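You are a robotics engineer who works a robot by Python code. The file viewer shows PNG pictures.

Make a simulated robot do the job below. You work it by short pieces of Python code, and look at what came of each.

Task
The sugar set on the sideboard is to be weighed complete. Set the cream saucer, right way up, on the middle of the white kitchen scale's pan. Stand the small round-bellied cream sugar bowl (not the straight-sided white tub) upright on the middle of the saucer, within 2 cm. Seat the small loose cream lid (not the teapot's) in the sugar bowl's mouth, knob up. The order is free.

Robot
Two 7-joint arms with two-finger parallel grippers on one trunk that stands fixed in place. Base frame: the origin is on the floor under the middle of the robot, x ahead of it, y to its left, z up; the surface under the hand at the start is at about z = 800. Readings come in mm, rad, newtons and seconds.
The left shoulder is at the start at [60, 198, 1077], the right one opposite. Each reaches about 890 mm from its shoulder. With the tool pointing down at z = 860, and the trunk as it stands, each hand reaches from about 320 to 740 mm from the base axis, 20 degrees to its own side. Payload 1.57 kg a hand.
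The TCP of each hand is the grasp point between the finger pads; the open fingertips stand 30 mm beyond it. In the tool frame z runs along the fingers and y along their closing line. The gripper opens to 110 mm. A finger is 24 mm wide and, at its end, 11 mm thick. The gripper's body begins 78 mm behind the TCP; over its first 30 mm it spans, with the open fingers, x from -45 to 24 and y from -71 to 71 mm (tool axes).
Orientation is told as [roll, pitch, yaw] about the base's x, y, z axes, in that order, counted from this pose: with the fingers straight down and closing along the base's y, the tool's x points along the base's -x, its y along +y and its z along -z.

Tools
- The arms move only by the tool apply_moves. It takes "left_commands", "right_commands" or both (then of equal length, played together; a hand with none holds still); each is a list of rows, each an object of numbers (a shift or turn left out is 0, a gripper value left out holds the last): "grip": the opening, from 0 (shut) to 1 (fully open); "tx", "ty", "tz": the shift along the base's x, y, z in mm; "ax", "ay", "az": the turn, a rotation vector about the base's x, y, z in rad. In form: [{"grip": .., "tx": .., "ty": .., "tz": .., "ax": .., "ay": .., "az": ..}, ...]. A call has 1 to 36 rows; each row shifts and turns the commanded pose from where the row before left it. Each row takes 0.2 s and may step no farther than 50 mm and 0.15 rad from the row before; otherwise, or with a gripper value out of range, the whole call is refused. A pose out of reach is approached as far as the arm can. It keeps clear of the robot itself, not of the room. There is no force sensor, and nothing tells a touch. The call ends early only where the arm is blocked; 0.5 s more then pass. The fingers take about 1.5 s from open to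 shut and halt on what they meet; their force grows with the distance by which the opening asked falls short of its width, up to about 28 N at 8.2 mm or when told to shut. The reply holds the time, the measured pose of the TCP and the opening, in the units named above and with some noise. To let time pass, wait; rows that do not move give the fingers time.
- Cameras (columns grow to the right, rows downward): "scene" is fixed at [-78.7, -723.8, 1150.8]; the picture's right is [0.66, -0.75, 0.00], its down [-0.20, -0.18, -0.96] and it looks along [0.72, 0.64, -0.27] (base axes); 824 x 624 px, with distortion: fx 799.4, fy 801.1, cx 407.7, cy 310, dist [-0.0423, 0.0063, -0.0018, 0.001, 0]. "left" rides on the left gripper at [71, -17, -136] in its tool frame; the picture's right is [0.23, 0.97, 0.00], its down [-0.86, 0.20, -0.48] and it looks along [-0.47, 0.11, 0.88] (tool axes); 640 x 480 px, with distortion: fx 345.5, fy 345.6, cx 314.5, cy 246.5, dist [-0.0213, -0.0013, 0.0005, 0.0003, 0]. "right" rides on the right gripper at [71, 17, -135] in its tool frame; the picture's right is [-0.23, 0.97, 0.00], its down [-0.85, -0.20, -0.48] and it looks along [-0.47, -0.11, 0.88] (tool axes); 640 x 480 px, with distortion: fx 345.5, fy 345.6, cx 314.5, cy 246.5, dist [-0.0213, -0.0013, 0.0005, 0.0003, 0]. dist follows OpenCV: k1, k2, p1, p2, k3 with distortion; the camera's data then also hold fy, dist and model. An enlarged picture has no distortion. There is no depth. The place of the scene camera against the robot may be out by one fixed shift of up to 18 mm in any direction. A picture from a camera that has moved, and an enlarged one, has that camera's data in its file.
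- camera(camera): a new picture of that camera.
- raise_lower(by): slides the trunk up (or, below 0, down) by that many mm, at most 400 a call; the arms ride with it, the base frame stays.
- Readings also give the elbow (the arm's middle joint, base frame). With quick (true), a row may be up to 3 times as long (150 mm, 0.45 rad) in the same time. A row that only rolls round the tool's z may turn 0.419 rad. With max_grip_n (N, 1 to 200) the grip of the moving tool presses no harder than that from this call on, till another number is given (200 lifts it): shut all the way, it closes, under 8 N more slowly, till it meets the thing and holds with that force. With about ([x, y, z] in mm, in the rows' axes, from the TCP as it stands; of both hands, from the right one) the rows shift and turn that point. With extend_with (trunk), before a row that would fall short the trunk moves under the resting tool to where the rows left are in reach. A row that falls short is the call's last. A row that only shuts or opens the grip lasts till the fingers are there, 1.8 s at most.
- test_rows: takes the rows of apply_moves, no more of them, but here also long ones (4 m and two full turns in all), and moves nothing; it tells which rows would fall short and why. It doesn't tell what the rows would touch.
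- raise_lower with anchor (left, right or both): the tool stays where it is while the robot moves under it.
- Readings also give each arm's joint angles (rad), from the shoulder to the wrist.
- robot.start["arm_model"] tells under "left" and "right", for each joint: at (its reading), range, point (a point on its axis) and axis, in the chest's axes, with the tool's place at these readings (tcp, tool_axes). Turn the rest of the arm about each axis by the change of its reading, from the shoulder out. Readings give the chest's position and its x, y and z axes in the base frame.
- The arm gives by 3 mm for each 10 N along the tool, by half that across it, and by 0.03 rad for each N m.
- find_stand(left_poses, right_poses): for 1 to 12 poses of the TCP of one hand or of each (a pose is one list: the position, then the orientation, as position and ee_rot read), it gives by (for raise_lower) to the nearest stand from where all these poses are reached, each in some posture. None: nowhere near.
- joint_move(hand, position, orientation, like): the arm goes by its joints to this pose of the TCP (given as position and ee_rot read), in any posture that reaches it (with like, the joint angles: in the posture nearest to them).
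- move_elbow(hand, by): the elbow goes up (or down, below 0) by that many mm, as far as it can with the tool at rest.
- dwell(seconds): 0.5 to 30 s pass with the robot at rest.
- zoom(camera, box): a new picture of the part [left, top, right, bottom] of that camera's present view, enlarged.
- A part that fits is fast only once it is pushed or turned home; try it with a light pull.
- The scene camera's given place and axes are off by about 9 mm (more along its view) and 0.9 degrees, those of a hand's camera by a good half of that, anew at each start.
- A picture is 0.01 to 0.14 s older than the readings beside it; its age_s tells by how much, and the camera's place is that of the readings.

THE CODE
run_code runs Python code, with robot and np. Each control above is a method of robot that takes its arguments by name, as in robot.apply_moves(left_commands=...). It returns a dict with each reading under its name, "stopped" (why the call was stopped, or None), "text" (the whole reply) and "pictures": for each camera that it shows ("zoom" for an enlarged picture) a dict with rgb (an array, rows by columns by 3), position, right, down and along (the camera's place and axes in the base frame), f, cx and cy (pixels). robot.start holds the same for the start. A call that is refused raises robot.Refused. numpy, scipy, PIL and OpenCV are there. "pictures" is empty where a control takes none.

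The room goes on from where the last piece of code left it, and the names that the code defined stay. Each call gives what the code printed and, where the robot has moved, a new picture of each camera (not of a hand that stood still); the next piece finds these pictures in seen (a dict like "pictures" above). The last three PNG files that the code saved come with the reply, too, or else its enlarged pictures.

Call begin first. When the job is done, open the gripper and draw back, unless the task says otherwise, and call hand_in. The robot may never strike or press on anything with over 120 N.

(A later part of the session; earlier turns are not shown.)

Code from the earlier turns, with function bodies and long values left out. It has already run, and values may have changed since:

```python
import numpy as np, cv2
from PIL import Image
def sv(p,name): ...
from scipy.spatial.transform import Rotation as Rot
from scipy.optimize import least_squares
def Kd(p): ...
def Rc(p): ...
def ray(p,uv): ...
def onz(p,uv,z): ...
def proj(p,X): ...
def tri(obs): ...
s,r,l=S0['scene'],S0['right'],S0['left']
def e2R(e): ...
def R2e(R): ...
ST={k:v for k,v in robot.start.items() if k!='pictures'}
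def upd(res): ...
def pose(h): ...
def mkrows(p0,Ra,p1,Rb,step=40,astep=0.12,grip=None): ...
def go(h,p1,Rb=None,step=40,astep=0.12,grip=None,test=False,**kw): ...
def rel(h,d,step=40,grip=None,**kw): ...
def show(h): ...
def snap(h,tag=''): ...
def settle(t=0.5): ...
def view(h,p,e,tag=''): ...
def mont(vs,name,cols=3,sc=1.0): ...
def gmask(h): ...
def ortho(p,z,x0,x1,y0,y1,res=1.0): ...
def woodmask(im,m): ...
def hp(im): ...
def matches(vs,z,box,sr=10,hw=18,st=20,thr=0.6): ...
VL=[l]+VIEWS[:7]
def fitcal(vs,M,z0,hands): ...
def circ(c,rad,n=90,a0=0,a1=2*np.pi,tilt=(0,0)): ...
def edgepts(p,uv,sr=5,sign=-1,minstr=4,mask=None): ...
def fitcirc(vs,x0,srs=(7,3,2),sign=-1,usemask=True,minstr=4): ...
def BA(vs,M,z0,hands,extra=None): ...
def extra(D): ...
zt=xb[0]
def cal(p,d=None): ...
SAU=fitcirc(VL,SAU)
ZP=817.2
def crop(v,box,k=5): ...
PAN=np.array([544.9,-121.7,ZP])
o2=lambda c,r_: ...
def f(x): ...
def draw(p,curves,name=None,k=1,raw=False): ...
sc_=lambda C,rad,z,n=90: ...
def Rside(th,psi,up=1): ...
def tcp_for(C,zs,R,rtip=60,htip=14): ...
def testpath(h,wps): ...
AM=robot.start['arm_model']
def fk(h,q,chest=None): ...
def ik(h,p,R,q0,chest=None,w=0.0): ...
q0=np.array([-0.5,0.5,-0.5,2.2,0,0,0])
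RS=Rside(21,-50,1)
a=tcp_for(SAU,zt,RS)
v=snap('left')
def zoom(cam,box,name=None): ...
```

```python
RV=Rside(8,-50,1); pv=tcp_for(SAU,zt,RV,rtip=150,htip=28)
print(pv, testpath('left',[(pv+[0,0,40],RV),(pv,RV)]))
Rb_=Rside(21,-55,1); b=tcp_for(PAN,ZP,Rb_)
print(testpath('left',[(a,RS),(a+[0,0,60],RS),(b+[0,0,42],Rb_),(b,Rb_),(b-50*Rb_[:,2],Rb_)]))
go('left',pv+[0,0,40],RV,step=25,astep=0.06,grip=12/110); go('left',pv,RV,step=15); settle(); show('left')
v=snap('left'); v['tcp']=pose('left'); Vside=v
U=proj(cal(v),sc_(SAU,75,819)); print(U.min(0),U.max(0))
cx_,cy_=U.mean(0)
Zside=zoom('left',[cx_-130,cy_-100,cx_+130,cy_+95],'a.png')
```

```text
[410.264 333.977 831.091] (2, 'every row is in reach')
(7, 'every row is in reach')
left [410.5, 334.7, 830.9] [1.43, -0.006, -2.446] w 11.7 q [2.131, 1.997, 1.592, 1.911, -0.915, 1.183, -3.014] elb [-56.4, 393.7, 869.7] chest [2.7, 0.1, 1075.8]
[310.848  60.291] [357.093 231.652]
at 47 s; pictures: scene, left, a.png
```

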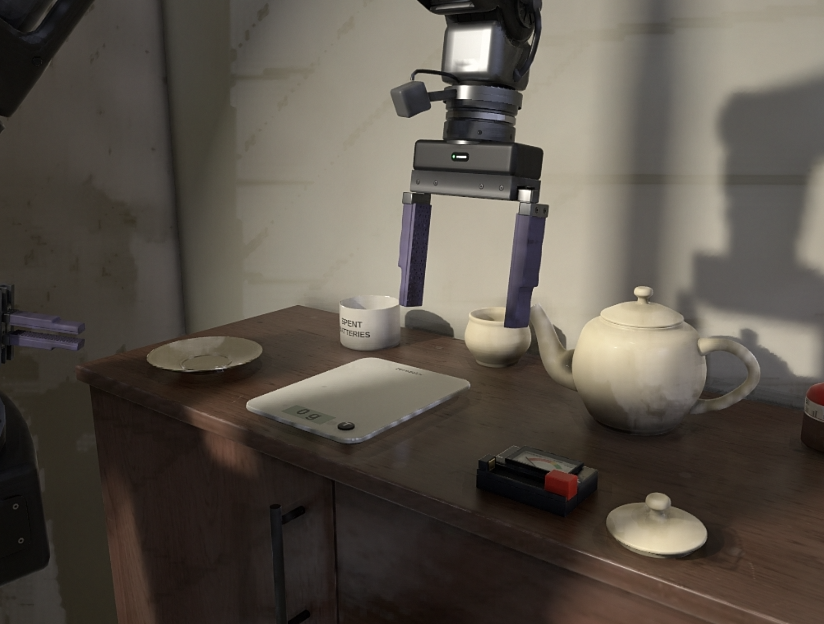

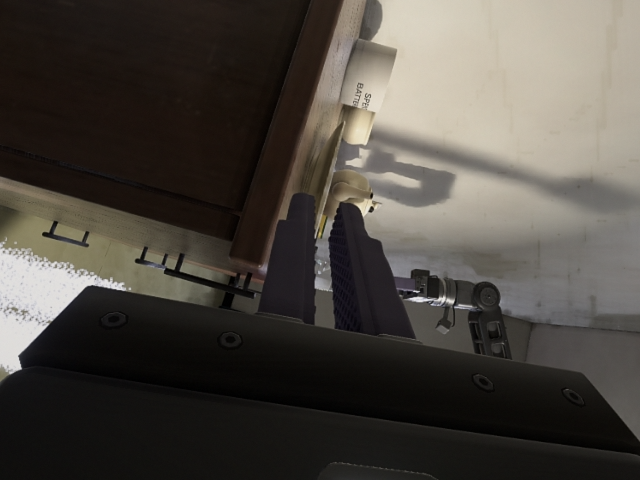

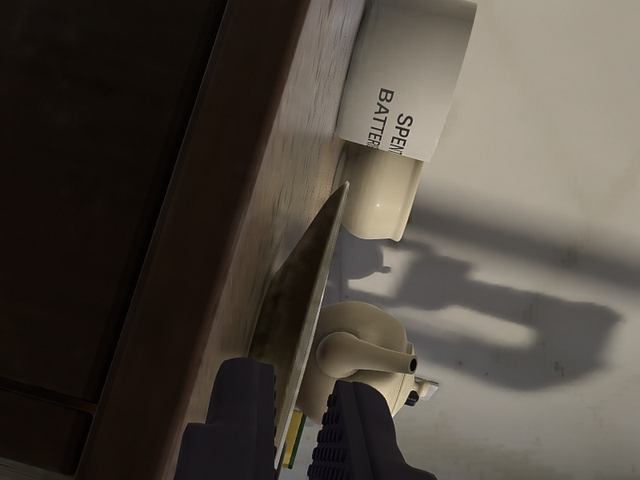

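```python
Zs=zoom('scene',[120,290,300,425],'a.png')
S1=robot.camera(camera='scene')['pictures']['scene']
d=cv2.absdiff(S1['rgb'],s['rgb']); Image.fromarray(np.clip(d.astype(int)*4,0,255).astype(np.uint8)).save('b.png')
print(onz(cal(S1),(204.5,354.5),819.5),onz(cal(s),(187,343),819.5))
print(ST['text'])
```

```text
[506.653 129.311 819.5  ] [521.507 191.503 819.5  ]
time_s: 47.0
left_position: [410.5, 334.7, 830.9]
left_ee_rot: [1.43, -0.006, -2.446]
left_width: 11.7
left_joint angles: [2.131, 1.997, 1.592, 1.911, -0.915, 1.183, -3.014]
left_elbow: [-56.4, 393.7, 869.7]
right_position: [499.0, -300.6, 979.5]
right_ee_rot: [-0.005, 0.154, 0.0]
right_width: 110.2
right_joint angles: [0.061, 0.407, -0.049, 1.569, -0.358, 1.306, 0.04]
right_elbow: [215.8, -301.1, 1326.8]
trunk travel left (down, up): [-525.0, 65.0]
chest position: [2.7, 0.1, 1075.8]
chest axes: [[1.0, 0.0, -0.001], [0.0, 1.0, -0.0005], [0.001, 0.0005, 1.0]]
at 47 s; pictures: a.png, b.png
```

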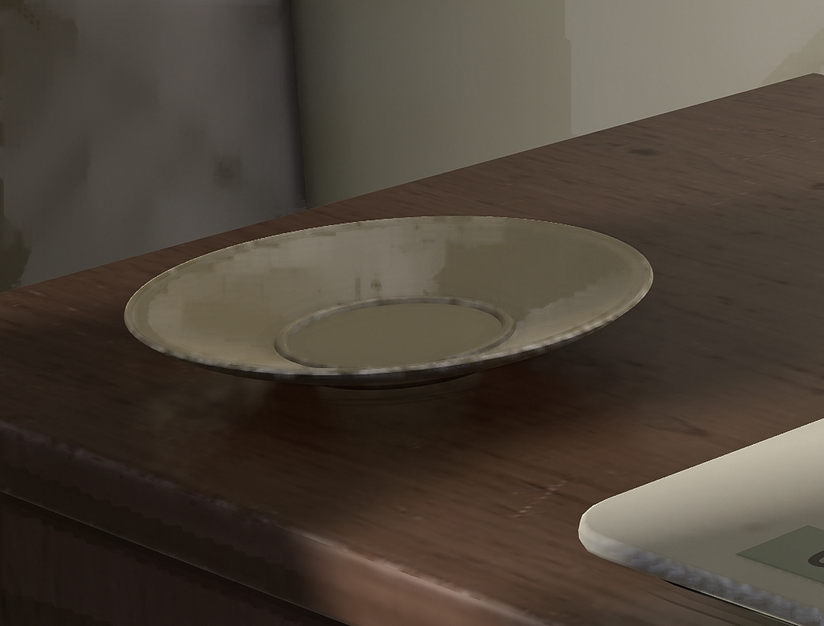

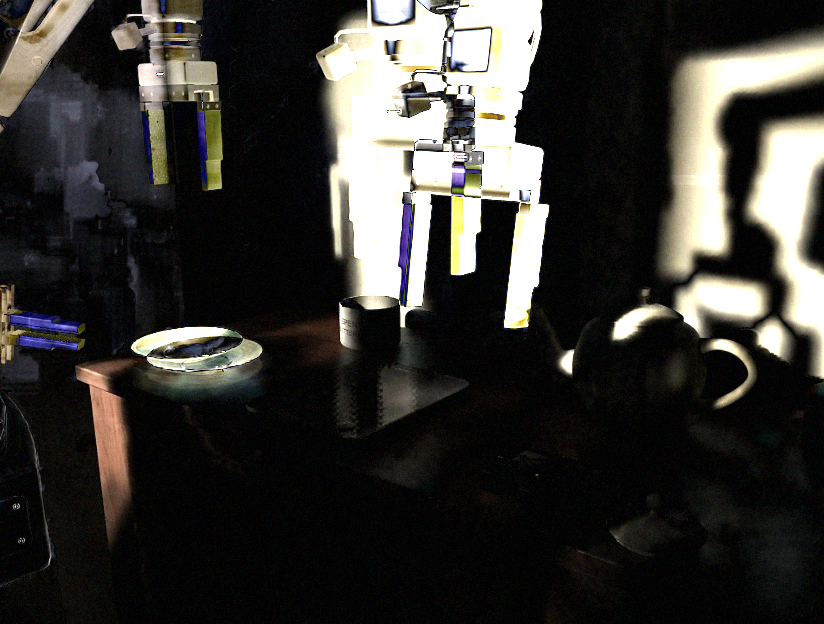

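```python
x=fitcirc([Zs],[511,134,819.3,74.8],srs=(1,)) if False else None
P=np.array([(124,314),(653,275),(425,216),(230,245),(580,231),(330,375),(540,345),(180,355)],float)
def f(c): 
    U=proj(cal(Zs),circ([c[0],c[1],819.5],74.8,1440)); return np.array([np.linalg.norm(U-q,axis=1).min() for q in P])
so=least_squares(f,[511,134],diff_step=1e-3); print(so.x,so.fun); SAU2=np.r_[so.x,819,74.8]
def rectview(p,C,half=90,z0=785,z1=845,res=0.15):
    c=cal(p); d=np.array(C[:2])-c['position'][:2]; d/=np.linalg.norm(d); u=np.array([d[1],-d[0]])
    a=np.arange(-half,half,res); zz=np.arange(z1,z0,-res); A,Z=np.meshgrid(a,zz)
    X=np.c_[C[0]+A.ravel()*u[0],C[1]+A.ravel()*u[1],Z.ravel()]
    uv=proj(c,X).astype(np.float32).reshape(*A.shape,2)
    im=cv2.remap(p['rgb'],uv[...,0],uv[...,1],cv2.INTER_CUBIC).copy()
    im=(255*(im/255.)**0.6).astype(np.uint8)
    for t in np.arange(-half,half,10):
        for zq in np.arange(z0+(4 if z0%10==5 else 0),z1,5):
            cv2.circle(im,(int(round((t+half)/res)),int(round((z1-zq)/res))),2 if abs(zq-799)<.5 or t==0 else 1,(255,0,0),-1)
    return im
Zside2=zoom('left',[280,110,400,200])
Image.fromarray(np.vstack([rectview(Zside,SAU2),rectview(Zside2,SAU2)])).save('a.png')
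print(cal(Zside)['position'])
Zg=zoom('scene',[380,120,620,340])
p0,Ra=pose('right')
box=lambda xs,ys,zs:[p0+Ra@[x,y,z] for x in xs for y in ys for z in zs]
draw(Zg,[box([24],[-71,-60,-50,0,50,60,71],[-78,-88,-98,-108,-118,-128]),box([-12,12],[-66,-55,55,66],[30,-5])],'b.png',k=1);
```

```text
[512.056 135.222] [0.648 0.906 1.368 1.252 2.172 1.785 0.821 1.91 ]
[375.992 482.132 829.141]
at 47 s; pictures: a.png, b.png
```

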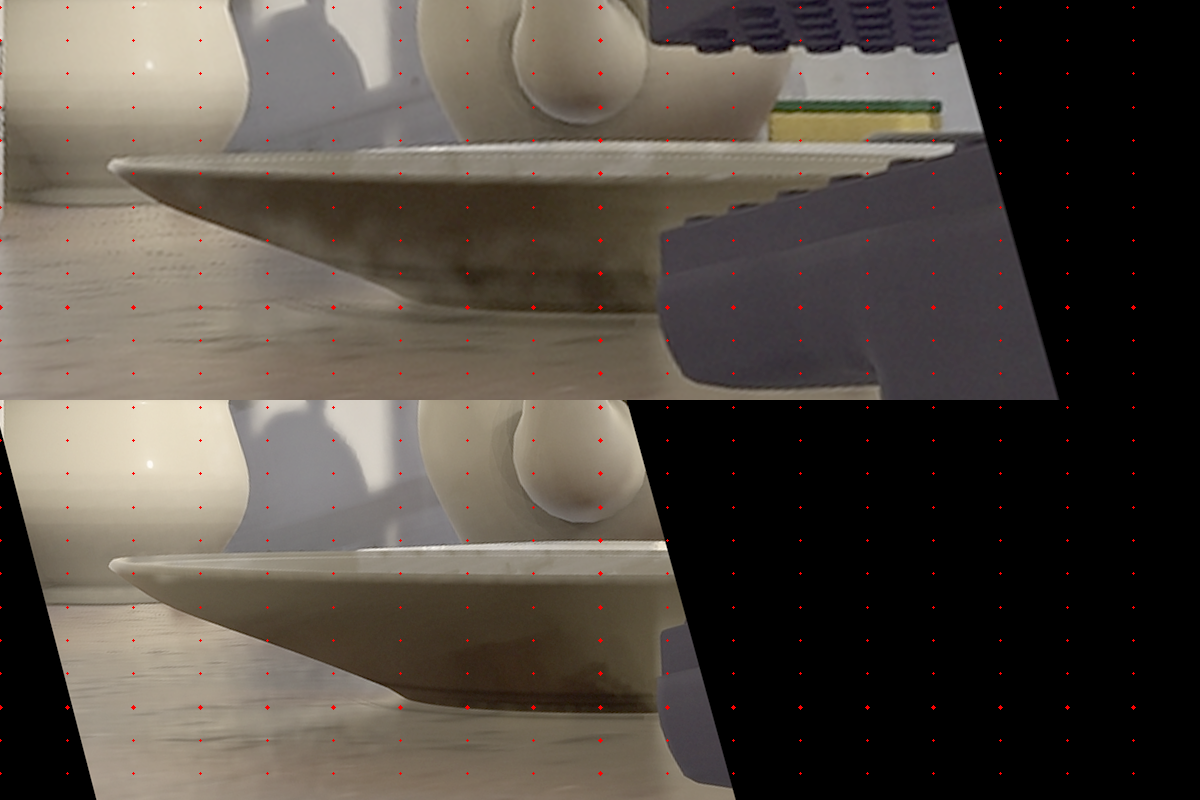

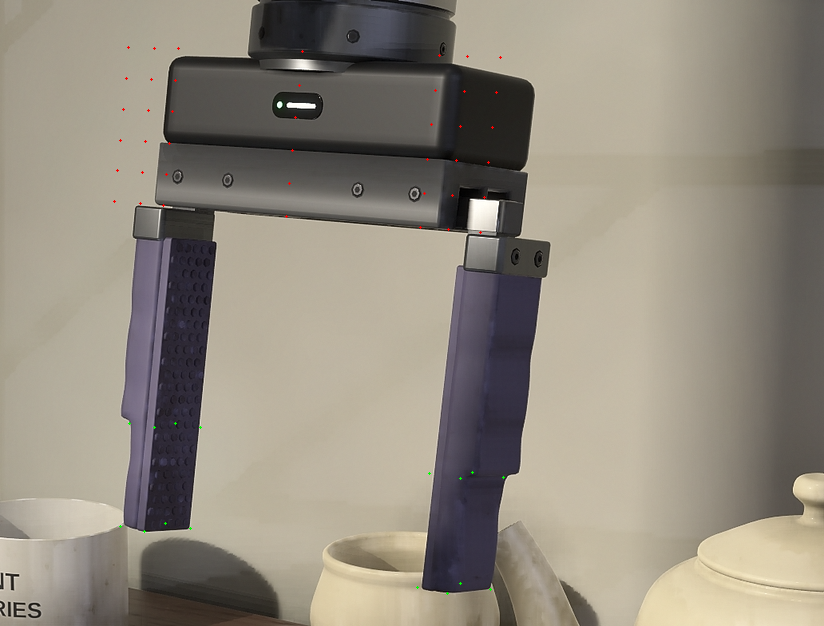

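```python
go('left',[430,300,900],Rside(24,-45,1),step=25,astep=0.06); show('left')
upd(robot.raise_lower(by=50)); show('left'); show('right')
p0,Ra=pose('left')
def roll(R,a): return R@Rot.from_rotvec([0,0,a]).as_matrix()
print(ST['text'])
for psi1,psi2 in[(-40,-50),(-45,-55),(-50,-60),(-55,-55)]:
    Ra_=Rside(24,psi1,-1); Rb_=Rside(24,psi2,-1)
    a=tcp_for(SAU2,zt,Ra_); b=tcp_for(PAN,ZP,Rb_)
    for sg in(1,-1):
        print(psi1,psi2,sg,testpath('left',[(p0,roll(Ra,sg*np.pi/2)),(a+[0,0,60]-40*Ra_[:,2],Ra_),(a-40*Ra_[:,2],Ra_),(a,Ra_),(a+[0,0,60],Ra_),(b+[0,0,42],Rb_),(b,Rb_),(b-50*Rb_[:,2],Rb_)]))
```

```text
left [428.3, 299.8, 899.2] [1.152, 0.0, -2.35] w 11.7 q [2.101, 1.649, 1.648, 2.257, -1.091, 0.873, -2.512] elb [-63.8, 455.8, 960.1] chest [2.7, 0.1, 1075.9]
left [429.1, 300.9, 948.5] [1.152, 0.0, -2.35] w 11.7 q [2.1, 1.662, 1.651, 2.253, -1.101, 0.883, -2.506] elb [-62.6, 455.6, 1009.0] chest [0.5, 0.1, 1127.0]
right [498.5, -302.7, 1029.7] [-0.005, 0.154, 0.0] w 110.2 q [0.087, 0.408, -0.016, 1.569, -0.372, 1.307, 0.049] elb [216.8, -304.6, 1376.1] chest [0.5, 0.1, 1127.0]
time_s: 50.1
left_position: [429.1, 300.9, 948.5]
left_ee_rot: [1.152, 0.0, -2.35]
left_width: 11.7
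left_joint angles: [2.1, 1.662, 1.651, 2.253, -1.101, 0.883, -2.506]
left_elbow: [-62.6, 455.6, 1009.0]
right_position: [498.5, -302.7, 1029.7]
right_ee_rot: [-0.005, 0.154, 0.0]
right_width: 110.2
right_joint angles: [0.087, 0.408, -0.016, 1.569, -0.372, 1.307, 0.049]
right_elbow: [216.8, -304.6, 1376.1]
trunk travel left (down, up): [-575.0, 15.0]
chest position: [0.5, 0.1, 1127.0]
chest axes: [[1.0, 0.0, -0.0011], [0.0, 1.0, -0.0005], [0.0011, 0.0005, 1.0]]
-40 -50 1 (15, 'left hand would fall short: row 2, 3, 4, 5, 6, 7, 8, 9, 10, 11, 12, 13, 14, 15 (row 2: joint 2, 7 at its end (1 is at the shoulder); short by 1.0 mm and 0.14 rad; another posture of the arm reaches the last pose; with extend_with the robot looks for a place from which the rows are in reach)')
-40 -50 -1 (15, 'every row is in reach')
-45 -55 1 (15, 'left hand would fall short: row 2, 3, 4, 5, 6, 7, 8, 9, 10, 11, 12, 13, 14, 15 (row 2: joint 2, 7 at its end (1 is at the shoulder); short by 1.0 mm and 0.14 rad; another posture of the arm reaches the last pose; with extend_with the robot looks for a place from which the rows are in reach)')
-45 -55 -1 (15, 'every row is in reach')
-50 -60 1 (15, 'left hand would fall short: row 2, 3, 4, 5, 6, 7, 8, 9, 10, 11, 12, 13, 14, 15 (row 2: joint 2, 7 at its end (1 is at the shoulder); short by 1.0 mm and 0.14 rad; another posture of the arm reaches the last pose; with extend_with the robot looks for a place from which the rows are in reach)')
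-50 -60 -1 (15, 'every row is in reach')
-55 -55 1 (15, 'left hand would fall short: row 2, 3, 4, 5, 6, 7, 8, 9, 10, 11, 12, 13, 14, 15 (row 2: joint 2, 7 at its end (1 is at the shoulder); short by 1.0 mm and 0.14 rad; another posture of the arm reaches the last pose; with extend_with the robot looks for a place from which the rows are in reach)')
-55 -55 -1 (15, 'every row is in reach')
at 50 s; pictures: scene, right, left
```

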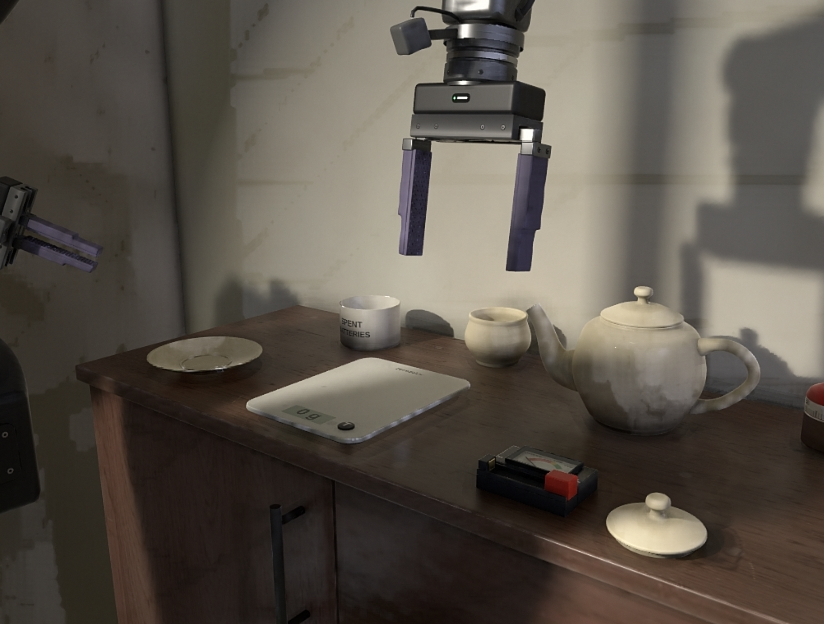

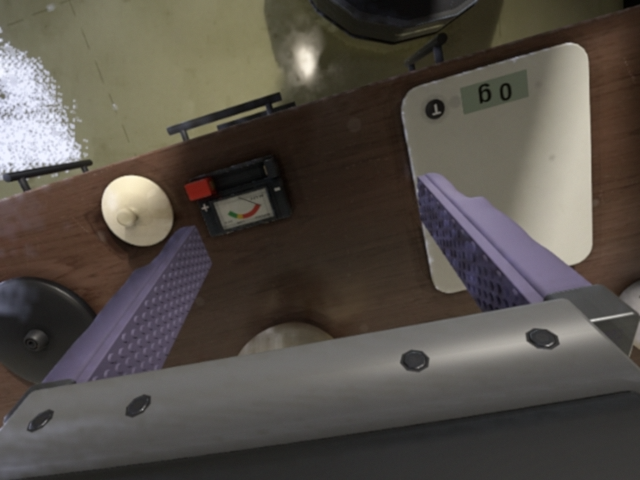

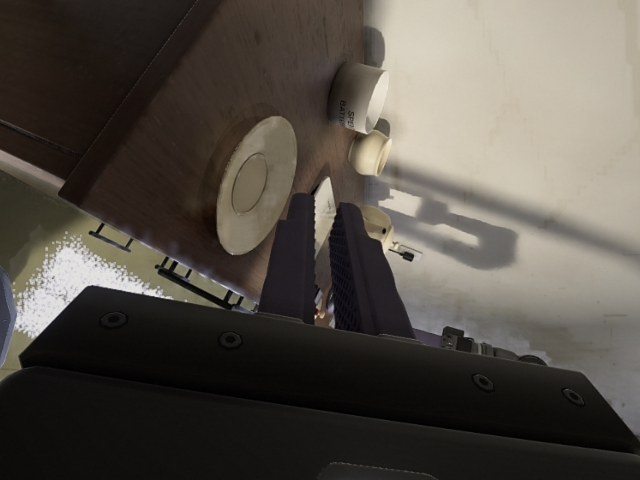

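```python
def gmask(h,_old=gmask):
    m=_old(h)
    if h=='left' and ST['left_width']<40:
        m=np.ones((480,640),np.uint8)
        cv2.fillPoly(m,[np.array([(0,360),(85,280),(245,305),(268,212),(285,186),(365,196),(395,245),(425,335),(600,365),(640,400),(640,480),(0,480)])],0)
    return m
VS=[]
def sn(h='left'):
    v=snap(h); v['tcp']=pose(h); return v
settle(); VS.append(sn())
p0,Ra=pose('left')
for k in(1,2):
    go('left',p0,roll(Ra,-k*np.pi/2*0.999),astep=0.14); settle(); show('left'); VS.append(sn())
RS=Rside(24,-45,-1); a=tcp_for(SAU2,zt,RS)
go('left',a+[0,0,50]-40*RS[:,2],RS,step=20); settle(); show('left'); VS.append(sn())
SAU3=fitcirc(VS,SAU2,srs=(5,3,2))
ims=[draw(v,[sc_(SAU3,SAU3[3],SAU3[2])]) for v in VS]
mont([{'rgb':i} for i in ims],'a.png',2)
```

```text
left [428.2, 301.1, 948.9] [0.017, -1.156, -0.796] w 11.7 q [2.11, 1.316, 1.529, 2.258, -0.696, 0.632, -1.227] elb [-64.4, 482.2, 1100.9] chest [1.7, 1.5, 1122.8]
left [430.5, 300.0, 949.1] [-1.151, -0.001, 0.792] w 11.7 q [2.061, 0.969, 1.379, 2.258, -0.049, 0.508, -0.194] elb [-30.3, 485.6, 1196.8] chest [1.8, 1.5, 1122.8]
left [425.4, 223.2, 892.5] [-1.153, 0.001, 0.782] w 11.7 q [1.918, 1.084, 1.164, 2.386, -0.131, 0.236, -0.271] elb [-3.9, 498.0, 1151.4] chest [1.9, 1.4, 1122.8]
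circle [506.932 141.457 824.952  73.083] res 0.6001783178398554 278
    [506.836 143.851  72.063] 60
    [507.254 141.29   72.917] 90
    [506.784 141.782  72.978] 79
    [507.029 140.457  73.552] 49
at 59 s; pictures: scene, left, a.png
```

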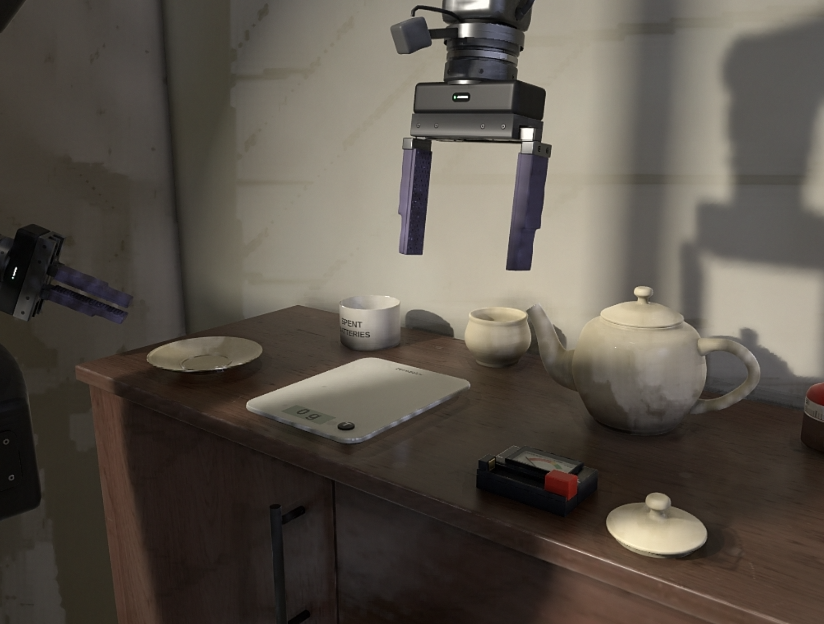

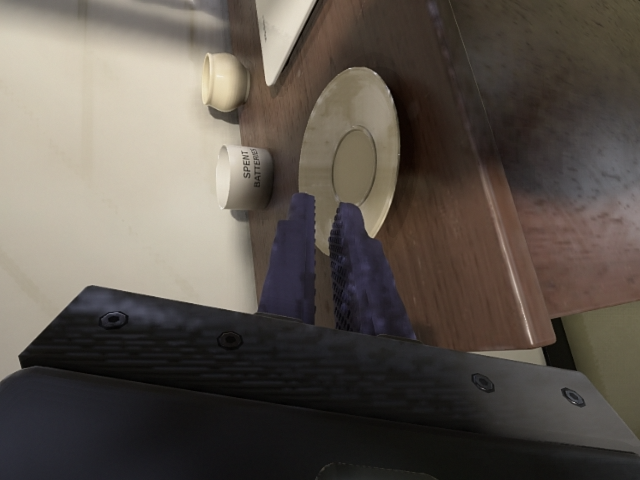

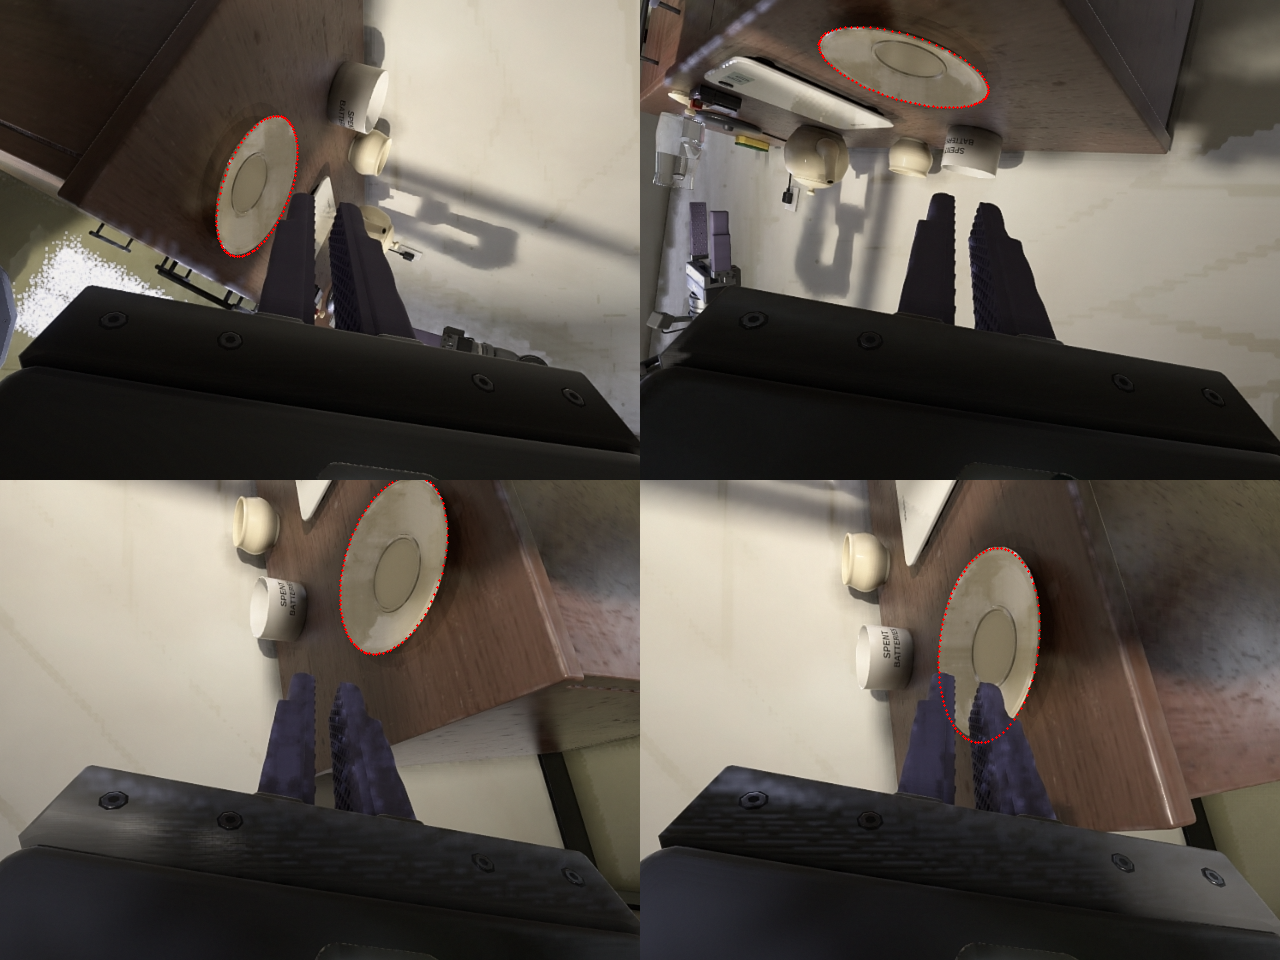

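```python
def ptdist(U,E):
    # signed distance of points E from closed polyline U (outside positive)
    t=np.roll(U,-1,0)-np.roll(U,1,0); n=np.c_[t[:,1],-t[:,0]]; n/=np.linalg.norm(n,axis=1)[:,None]
    if np.mean(np.sum(n*(U-U.mean(0)),1))<0: n=-n
    k=np.linalg.norm(E[:,None]-U[None],axis=2).argmin(1)
    return np.sum((E-U[k])*n[k],1),k
def fitrim(vs,x0,Rm=73.5,rm=1.3,srs=(5,3,2),sign=0,tilt=False,fixz=None,masks=None,minstr=3,verbose=True):
    x=np.r_[np.array(x0,float)[:3],0,0]
    if len(x0)==5: x=np.array(x0,float)
    C=[cal(v) for v in vs]
    for sr in srs:
        E=[]
        for i,c in enumerate(C):
            k=c['f']/345.5 if 'hand' in c else c['f']/1500
            m=masks[i] if masks is not None else (gmask(c['hand']) if ('hand' in c and 'dist' in c) else None)
            U=proj(c,circ(x[:3],Rm,180,tilt=x[3:]))
            t=np.roll(U,-1,0)-np.roll(U,1,0); n=np.c_[t[:,1],-t[:,0]]; n/=np.linalg.norm(n,axis=1)[:,None]
            if np.mean(np.sum(n*(U-U.mean(0)),1))<0: n=-n
            U=U+n*rm*c['f']/np.linalg.norm(x[:3]-c['position'])
            E.append(edgepts(c,U,sr*max(1,k),sign,minstr,m))
        def f(y):
            out=[]
            for c,e in zip(C,E):
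                X=circ(y[:3],Rm,720,tilt=y[3:]/100); d,k=ptdist(proj(c,X),e)
                dist=(X[k]-c['position'])@c['along']
                out.append(d*dist/c['f']-rm)
            out.append(y[3:]*(0.01 if tilt else 1000))
            if fixz is not None: out.append([(y[2]-fixz)*100])
            return np.concatenate(out)
        so=least_squares(f,np.r_[x[:3],x[3:]*100],loss='soft_l1',f_scale=0.25); x=np.r_[so.x[:3],so.x[3:]/100]
    if verbose: print('rim',x,'res',round(float(np.median(abs(so.fun))),2),[len(e) for e in E])
    return x
for v in VL[:3]: fitrim([v],SAU[:3])
for v in VS: fitrim([v],[511,136,820])
fitrim(VS,[511,136,820])
Zs=zoom('scene',[90,270,290,420]); fitrim([Zs],[512,135,819.5],fixz=819.3)
p0,Ra=pose('left')
tips=[p0+Ra@[x,y,30] for x in(-12,12) for y in(-16.85,-5.85,5.85,16.85)]
draw(Zs,[tips],'a.png');
```

```text
rim [525.551 196.464 818.344  -0.     -0.   ] res 0.29 [144]
rim [525.663 196.852 818.353  -0.     -0.   ] res 0.3 [110]
rim [525.451 196.606 818.277  -0.     -0.   ] res 0.24 [132]
rim [512.302 130.824 817.474   0.      0.   ] res 0.27 [148]
rim [514.341 132.236 820.499   0.      0.   ] res 0.35 [180]
rim [513.086 136.118 818.723   0.      0.   ] res 0.2 [160]
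rim [513.403 135.622 819.877   0.      0.   ] res 0.15 [113]
rim [511.08  137.415 821.486  -0.      0.   ] res 0.52 [103, 126, 140, 110]
rim [512.444 135.737 819.3    -0.     -0.   ] res 0.46 [180]
at 59 s; pictures: a.png
```

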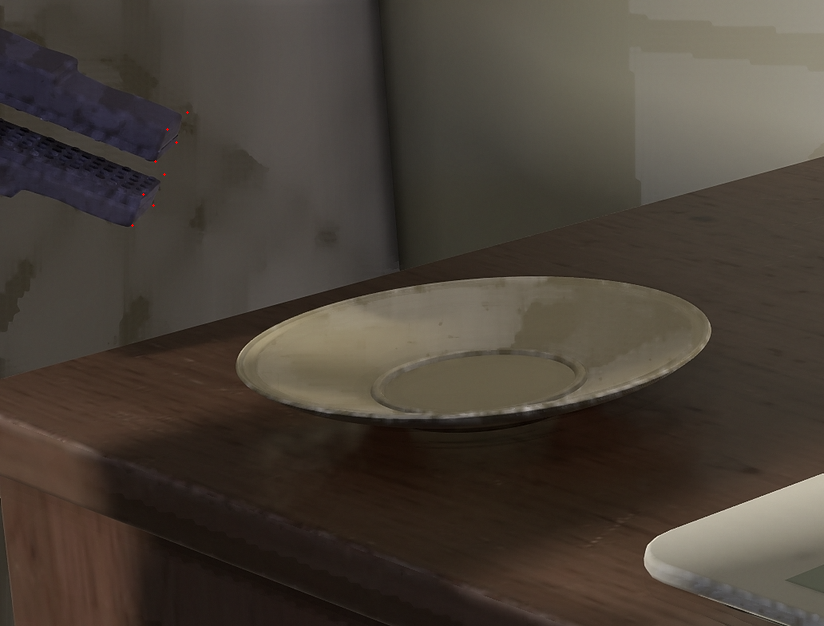

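```python
SC=np.array([513.0,135.7,819.5])
def tcp_inner(C,zs,R,r_in,h_in,w):
    z=R[:,2]; hz=np.r_[z[:2]/np.linalg.norm(z[:2]),0]; yu=R[:,1]*np.sign(R[2,1])
    return np.array([C[0],C[1],zs+h_in])-hz*r_in+yu*w/2-30*z
def goc(h,p,R=None,tol=0.5,**kw):
    go(h,p,R,**kw); settle()
    for _ in range(2):
        q,Rq=pose(h)
        Rt=Rq if R is None else (e2R(R) if np.ndim(R)==1 else R)
        if np.linalg.norm(q-p)>tol or Rot.from_matrix(Rt@Rq.T).magnitude()>0.004:
            kw2={k:v for k,v in kw.items() if k!='grip'}
            go(h,p,R,**kw2); settle()
    show(h)
G=tcp_inner(SC,zt,RS,61.5,12.0,11.7); print(G)
goc('left',G-25*RS[:,2]+[0,0,6],RS,step=12)
v=sn(); fitrim([v],SC)
Zs=zoom('scene',[105,295,235,395],'a.png')
Zh=zoom('left',[250,100,430,235],'b.png')
```

```text
[451.816 196.884 828.462]
left [435.1, 212.1, 843.6] [-1.149, 0.001, 0.782] w 11.7 q [1.82, 1.203, 1.03, 2.299, -0.183, 0.185, -0.328] elb [16.2, 507.1, 1111.0] chest [1.9, 1.4, 1122.8]
rim [514.512 136.508 820.027   0.      0.   ] res 0.18 [118]
at 63 s; pictures: scene, left, a.png, b.png
```

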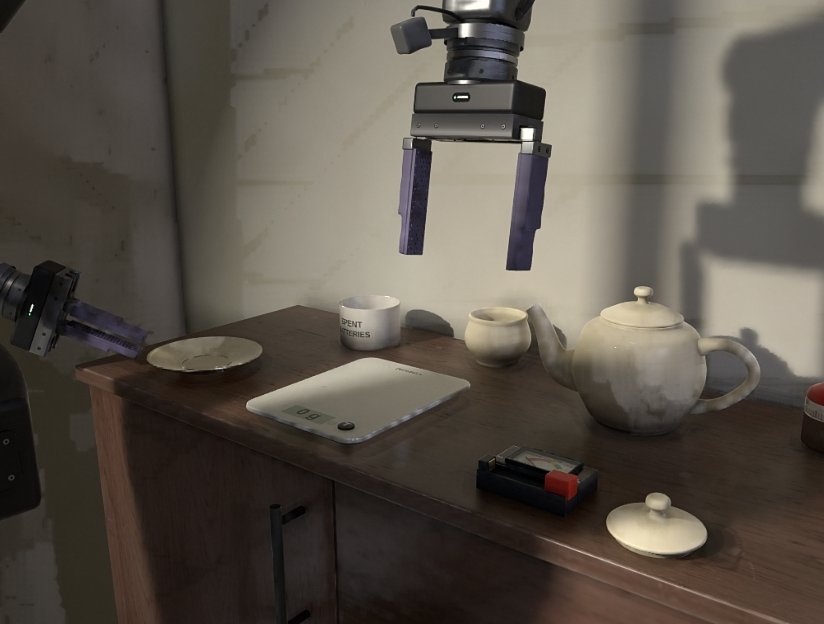

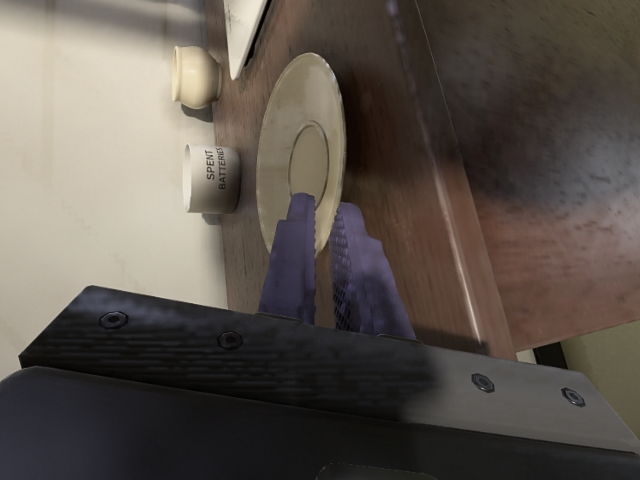

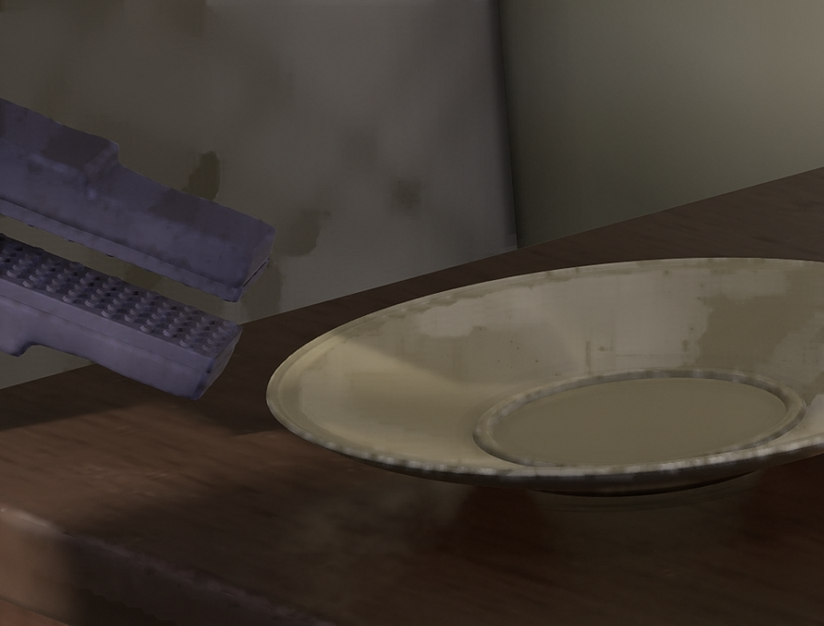

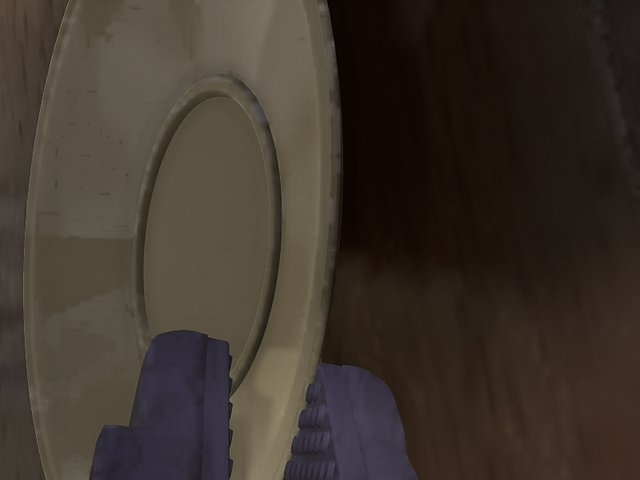

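```python
for i in range(3): settle(); print(ST['left_position'],ST['left_ee_rot'])
SC=np.array([513.8,136.0,819.8]); ZS=799.5
G=tcp_inner(SC,ZS,RS,61.5,11.6,11.7); print(G)
def inner(C,zs,h='left'):
    p,R=pose(h); yu=R[:,1]*np.sign(R[2,1]); q=p+30*R[:,2]-yu*ST[h+'_width']/2
    z=R[:,2]; hz=z[:2]/np.linalg.norm(z[:2]); d=np.array(C[:2])-q[:2]
    print('lower inner corner r %.1f lat %.1f h %.1f ; outer h %.1f'%(d@hz,hz[0]*d[1]-hz[1]*d[0],q[2]-zs,q[2]-11*yu[2]-zs))
go('left',G-25*RS[:,2],step=3); settle(); inner(SC,ZS)
go('left',G-10*RS[:,2],step=3); settle(); inner(SC,ZS); show('left')
v=sn(); fitrim([v],SC)
Zs=zoom('scene',[105,295,235,395],'a.png')
Zh=zoom('left',[270,150,390,240],'b.png')
```

```text
[435.1, 212.1, 843.6] [-1.149, 0.001, 0.782]
[435.1, 212.0, 843.6] [-1.149, 0.001, 0.782]
[435.1, 212.0, 843.6] [-1.149, 0.001, 0.782]
[452.616 197.184 828.646]
lower inner corner r 85.1 lat -0.1 h 22.1 ; outer h 12.0
lower inner corner r 71.3 lat 0.4 h 14.1 ; outer h 4.0
left [445.7, 204.0, 831.2] [-1.149, 0.001, 0.782] w 11.7 q [1.763, 1.241, 0.998, 2.267, -0.19, 0.152, -0.333] elb [32.5, 507.7, 1097.4] chest [2.0, 1.4, 1122.8]
rim [514.521 134.615 819.597   0.      0.   ] res 0.13 [120]
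at 68 s; pictures: scene, left, a.png, b.png
```

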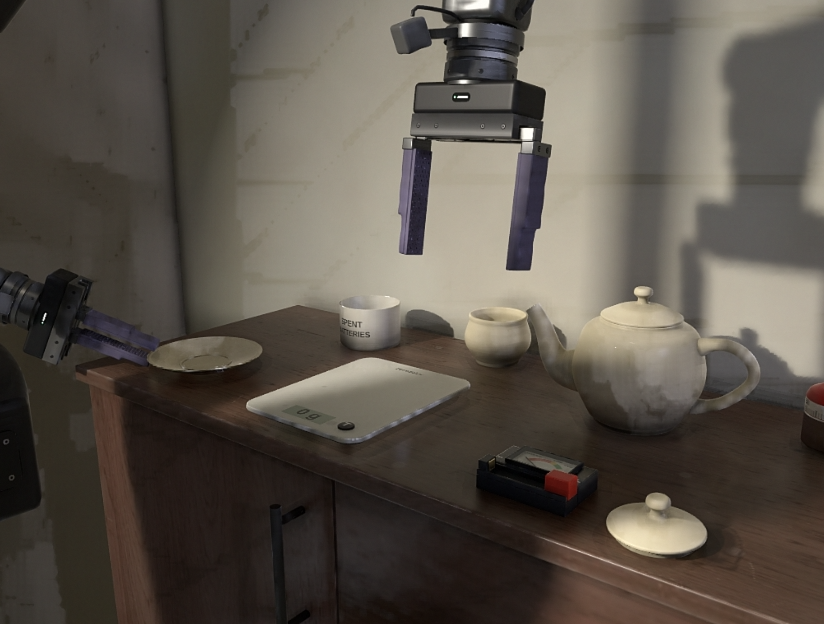

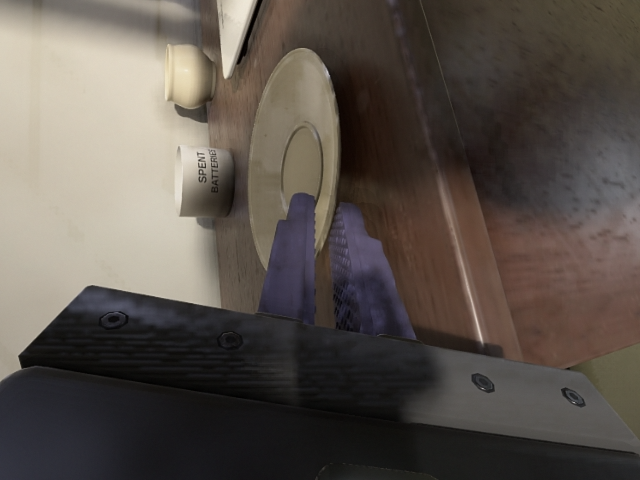

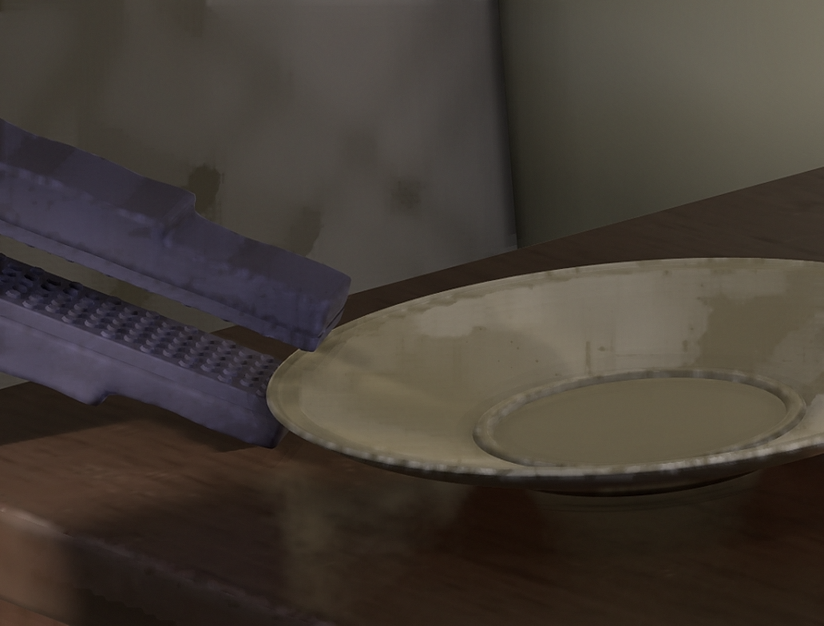

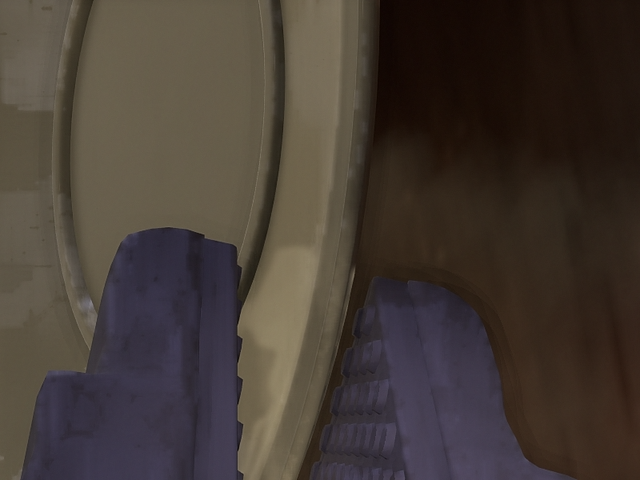

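```python
SC=np.array([514.3,135.2,819.7])
hz=np.array([np.cos(np.radians(-45)),np.sin(np.radians(-45)),0])
rel('left',hz*5+[0,0,-1.0],step=1.5); settle(); inner(SC,ZS)
G=tcp_inner(SC,ZS,RS,61.5,11.6,11.7)
d=G-pose('left')[0]; print(d)
rel('left',d,step=1.5); settle(); inner(SC,ZS); show('left')
v=sn(); fitrim([v],SC)
Zs=zoom('scene',[105,295,235,395],'a.png')
Zh=zoom('left',[270,150,390,240],'b.png')
```

```text
lower inner corner r 66.0 lat 0.9 h 13.3 ; outer h 3.2
[ 3.516 -2.716 -1.754]
lower inner corner r 61.5 lat -0.4 h 13.2 ; outer h 3.1
left [453.7, 196.9, 830.3] [-1.149, 0.001, 0.782] w 11.7 q [1.73, 1.253, 0.99, 2.255, -0.188, 0.129, -0.328] elb [43.1, 504.8, 1091.6] chest [2.0, 1.4, 1122.8]
rim [513.334 136.406 820.079   0.      0.   ] res 0.17 [119]
at 72 s; pictures: scene, left, a.png, b.png
```

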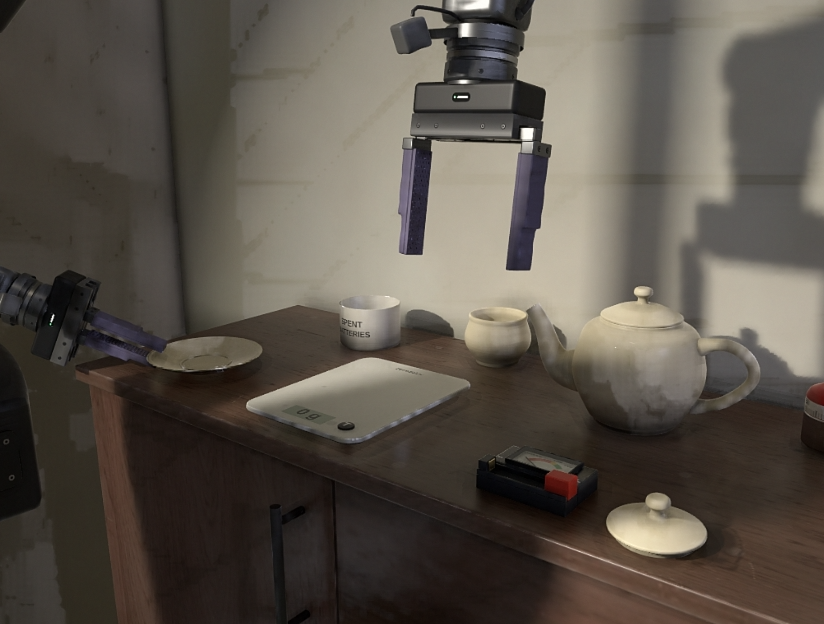

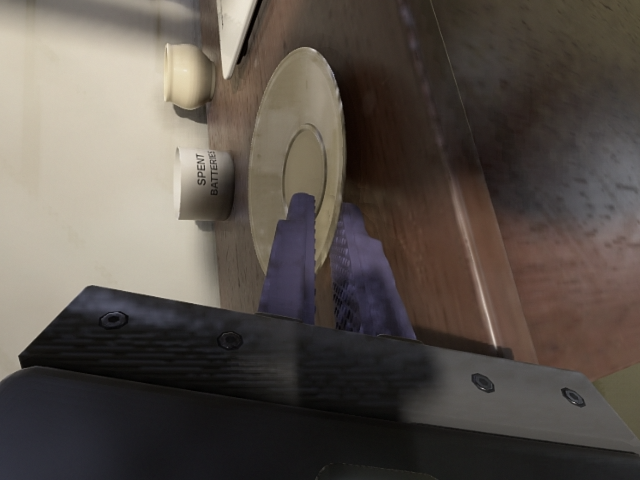

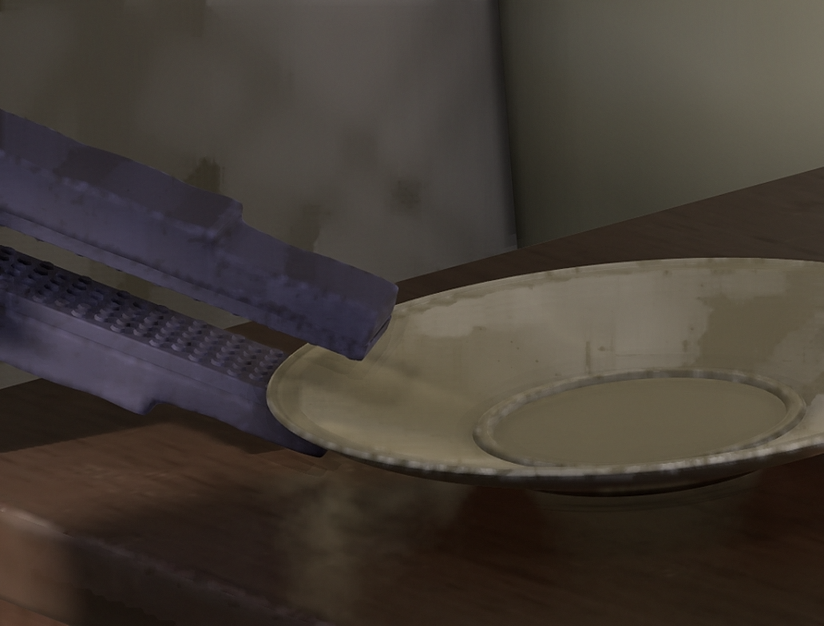

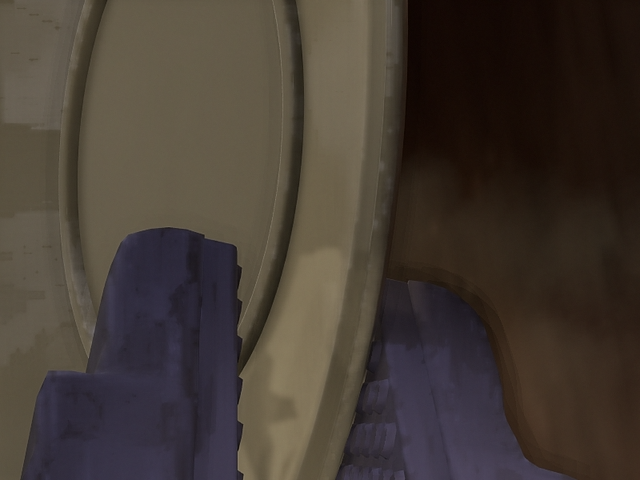

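```python
upd(robot.apply_moves(left_commands=[{'grip':7/110},{'grip':7/110},{'grip':3/110},{'grip':3/110},{'grip':0},{'grip':0},{'grip':0}])); settle(); show('left')
v=sn(); x=fitrim([v],SC,tilt=True)
Zs=zoom('scene',[110,280,290,415],'a.png'); fitrim([v,Zs],x,tilt=True)
Zh=zoom('left',[270,150,390,240],'b.png')
```

```text
left [453.6, 196.3, 830.3] [-1.15, -0.001, 0.785] w 1.6 q [1.73, 1.253, 0.988, 2.26, -0.188, 0.12, -0.33] elb [43.1, 504.8, 1091.6] chest [2.0, 1.4, 1122.8]
rim [518.71  130.861 818.38   -0.025   0.035] res 0.11 [123]
rim [515.071 135.3   819.952  -0.033   0.022] res 0.16 [118, 165]
at 74 s; pictures: scene, left, a.png, b.png
```

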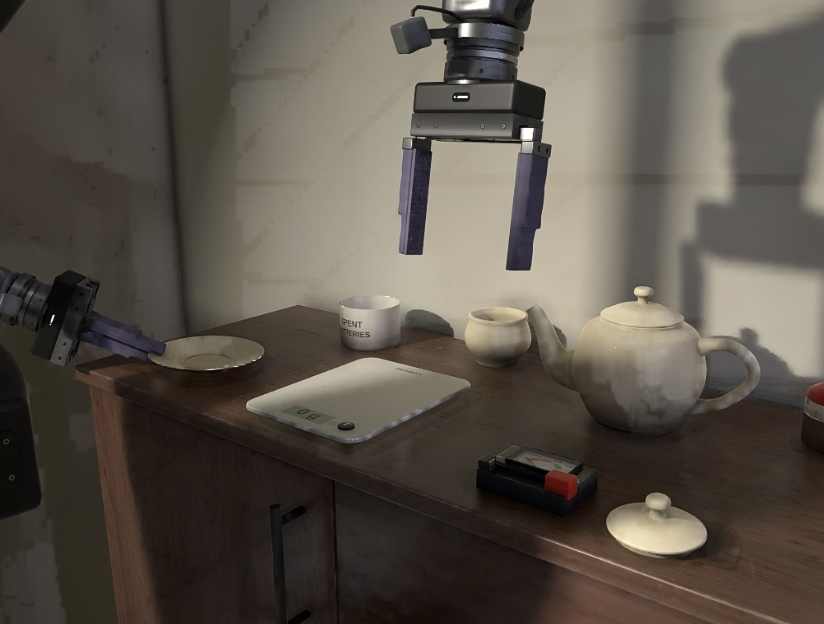

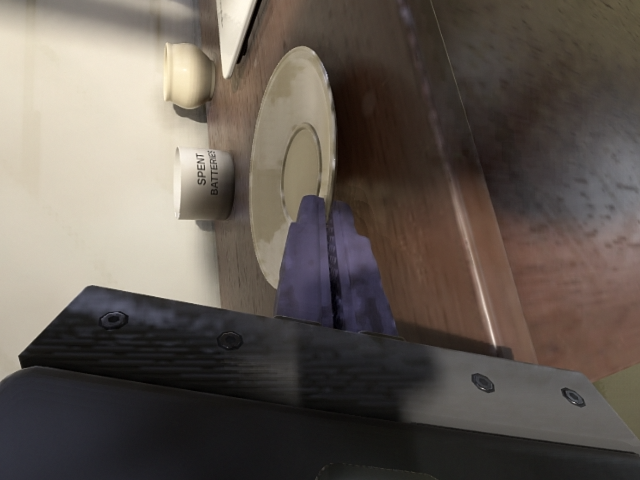

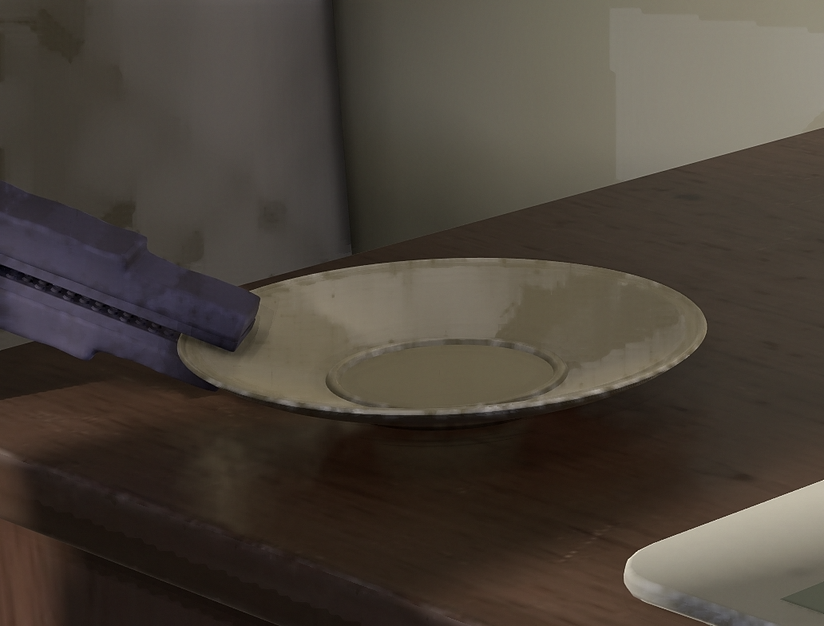

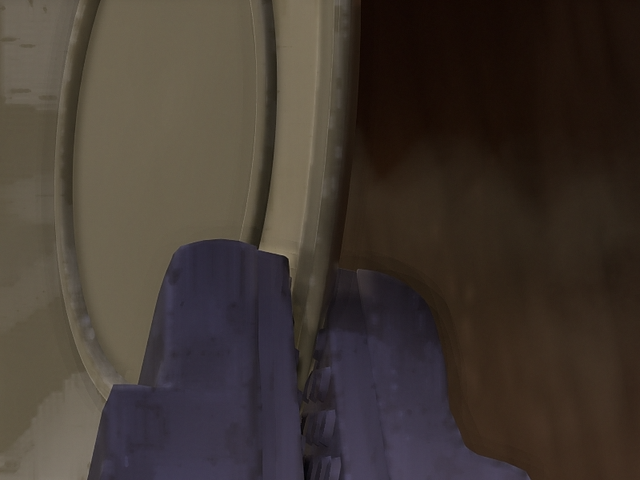

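```python
rel('left',[0,0,12],step=2); settle(1.0); show('left')
v=sn(); x=fitrim([v],[515,135,828,-0.05,0.05],tilt=True,srs=(8,4,2))
Zs=zoom('scene',[110,280,290,415]); x=fitrim([v,Zs],x,tilt=True,srs=(6,3,2))
draw(Zs,[circ(x[:3],74.8,60,tilt=x[3:])],'a.png');
```

```text
left [453.0, 196.6, 841.1] [-1.15, 0.002, 0.786] w 1.6 q [1.735, 1.22, 1.012, 2.281, -0.173, 0.122, -0.311] elb [42.1, 506.3, 1100.9] chest [2.1, 1.4, 1122.8]
rim [518.655 130.217 827.521  -0.058   0.065] res 0.12 [120]
rim [514.358 135.341 829.374  -0.064   0.05 ] res 0.14 [114, 166]
at 77 s; pictures: scene, left, a.png
```

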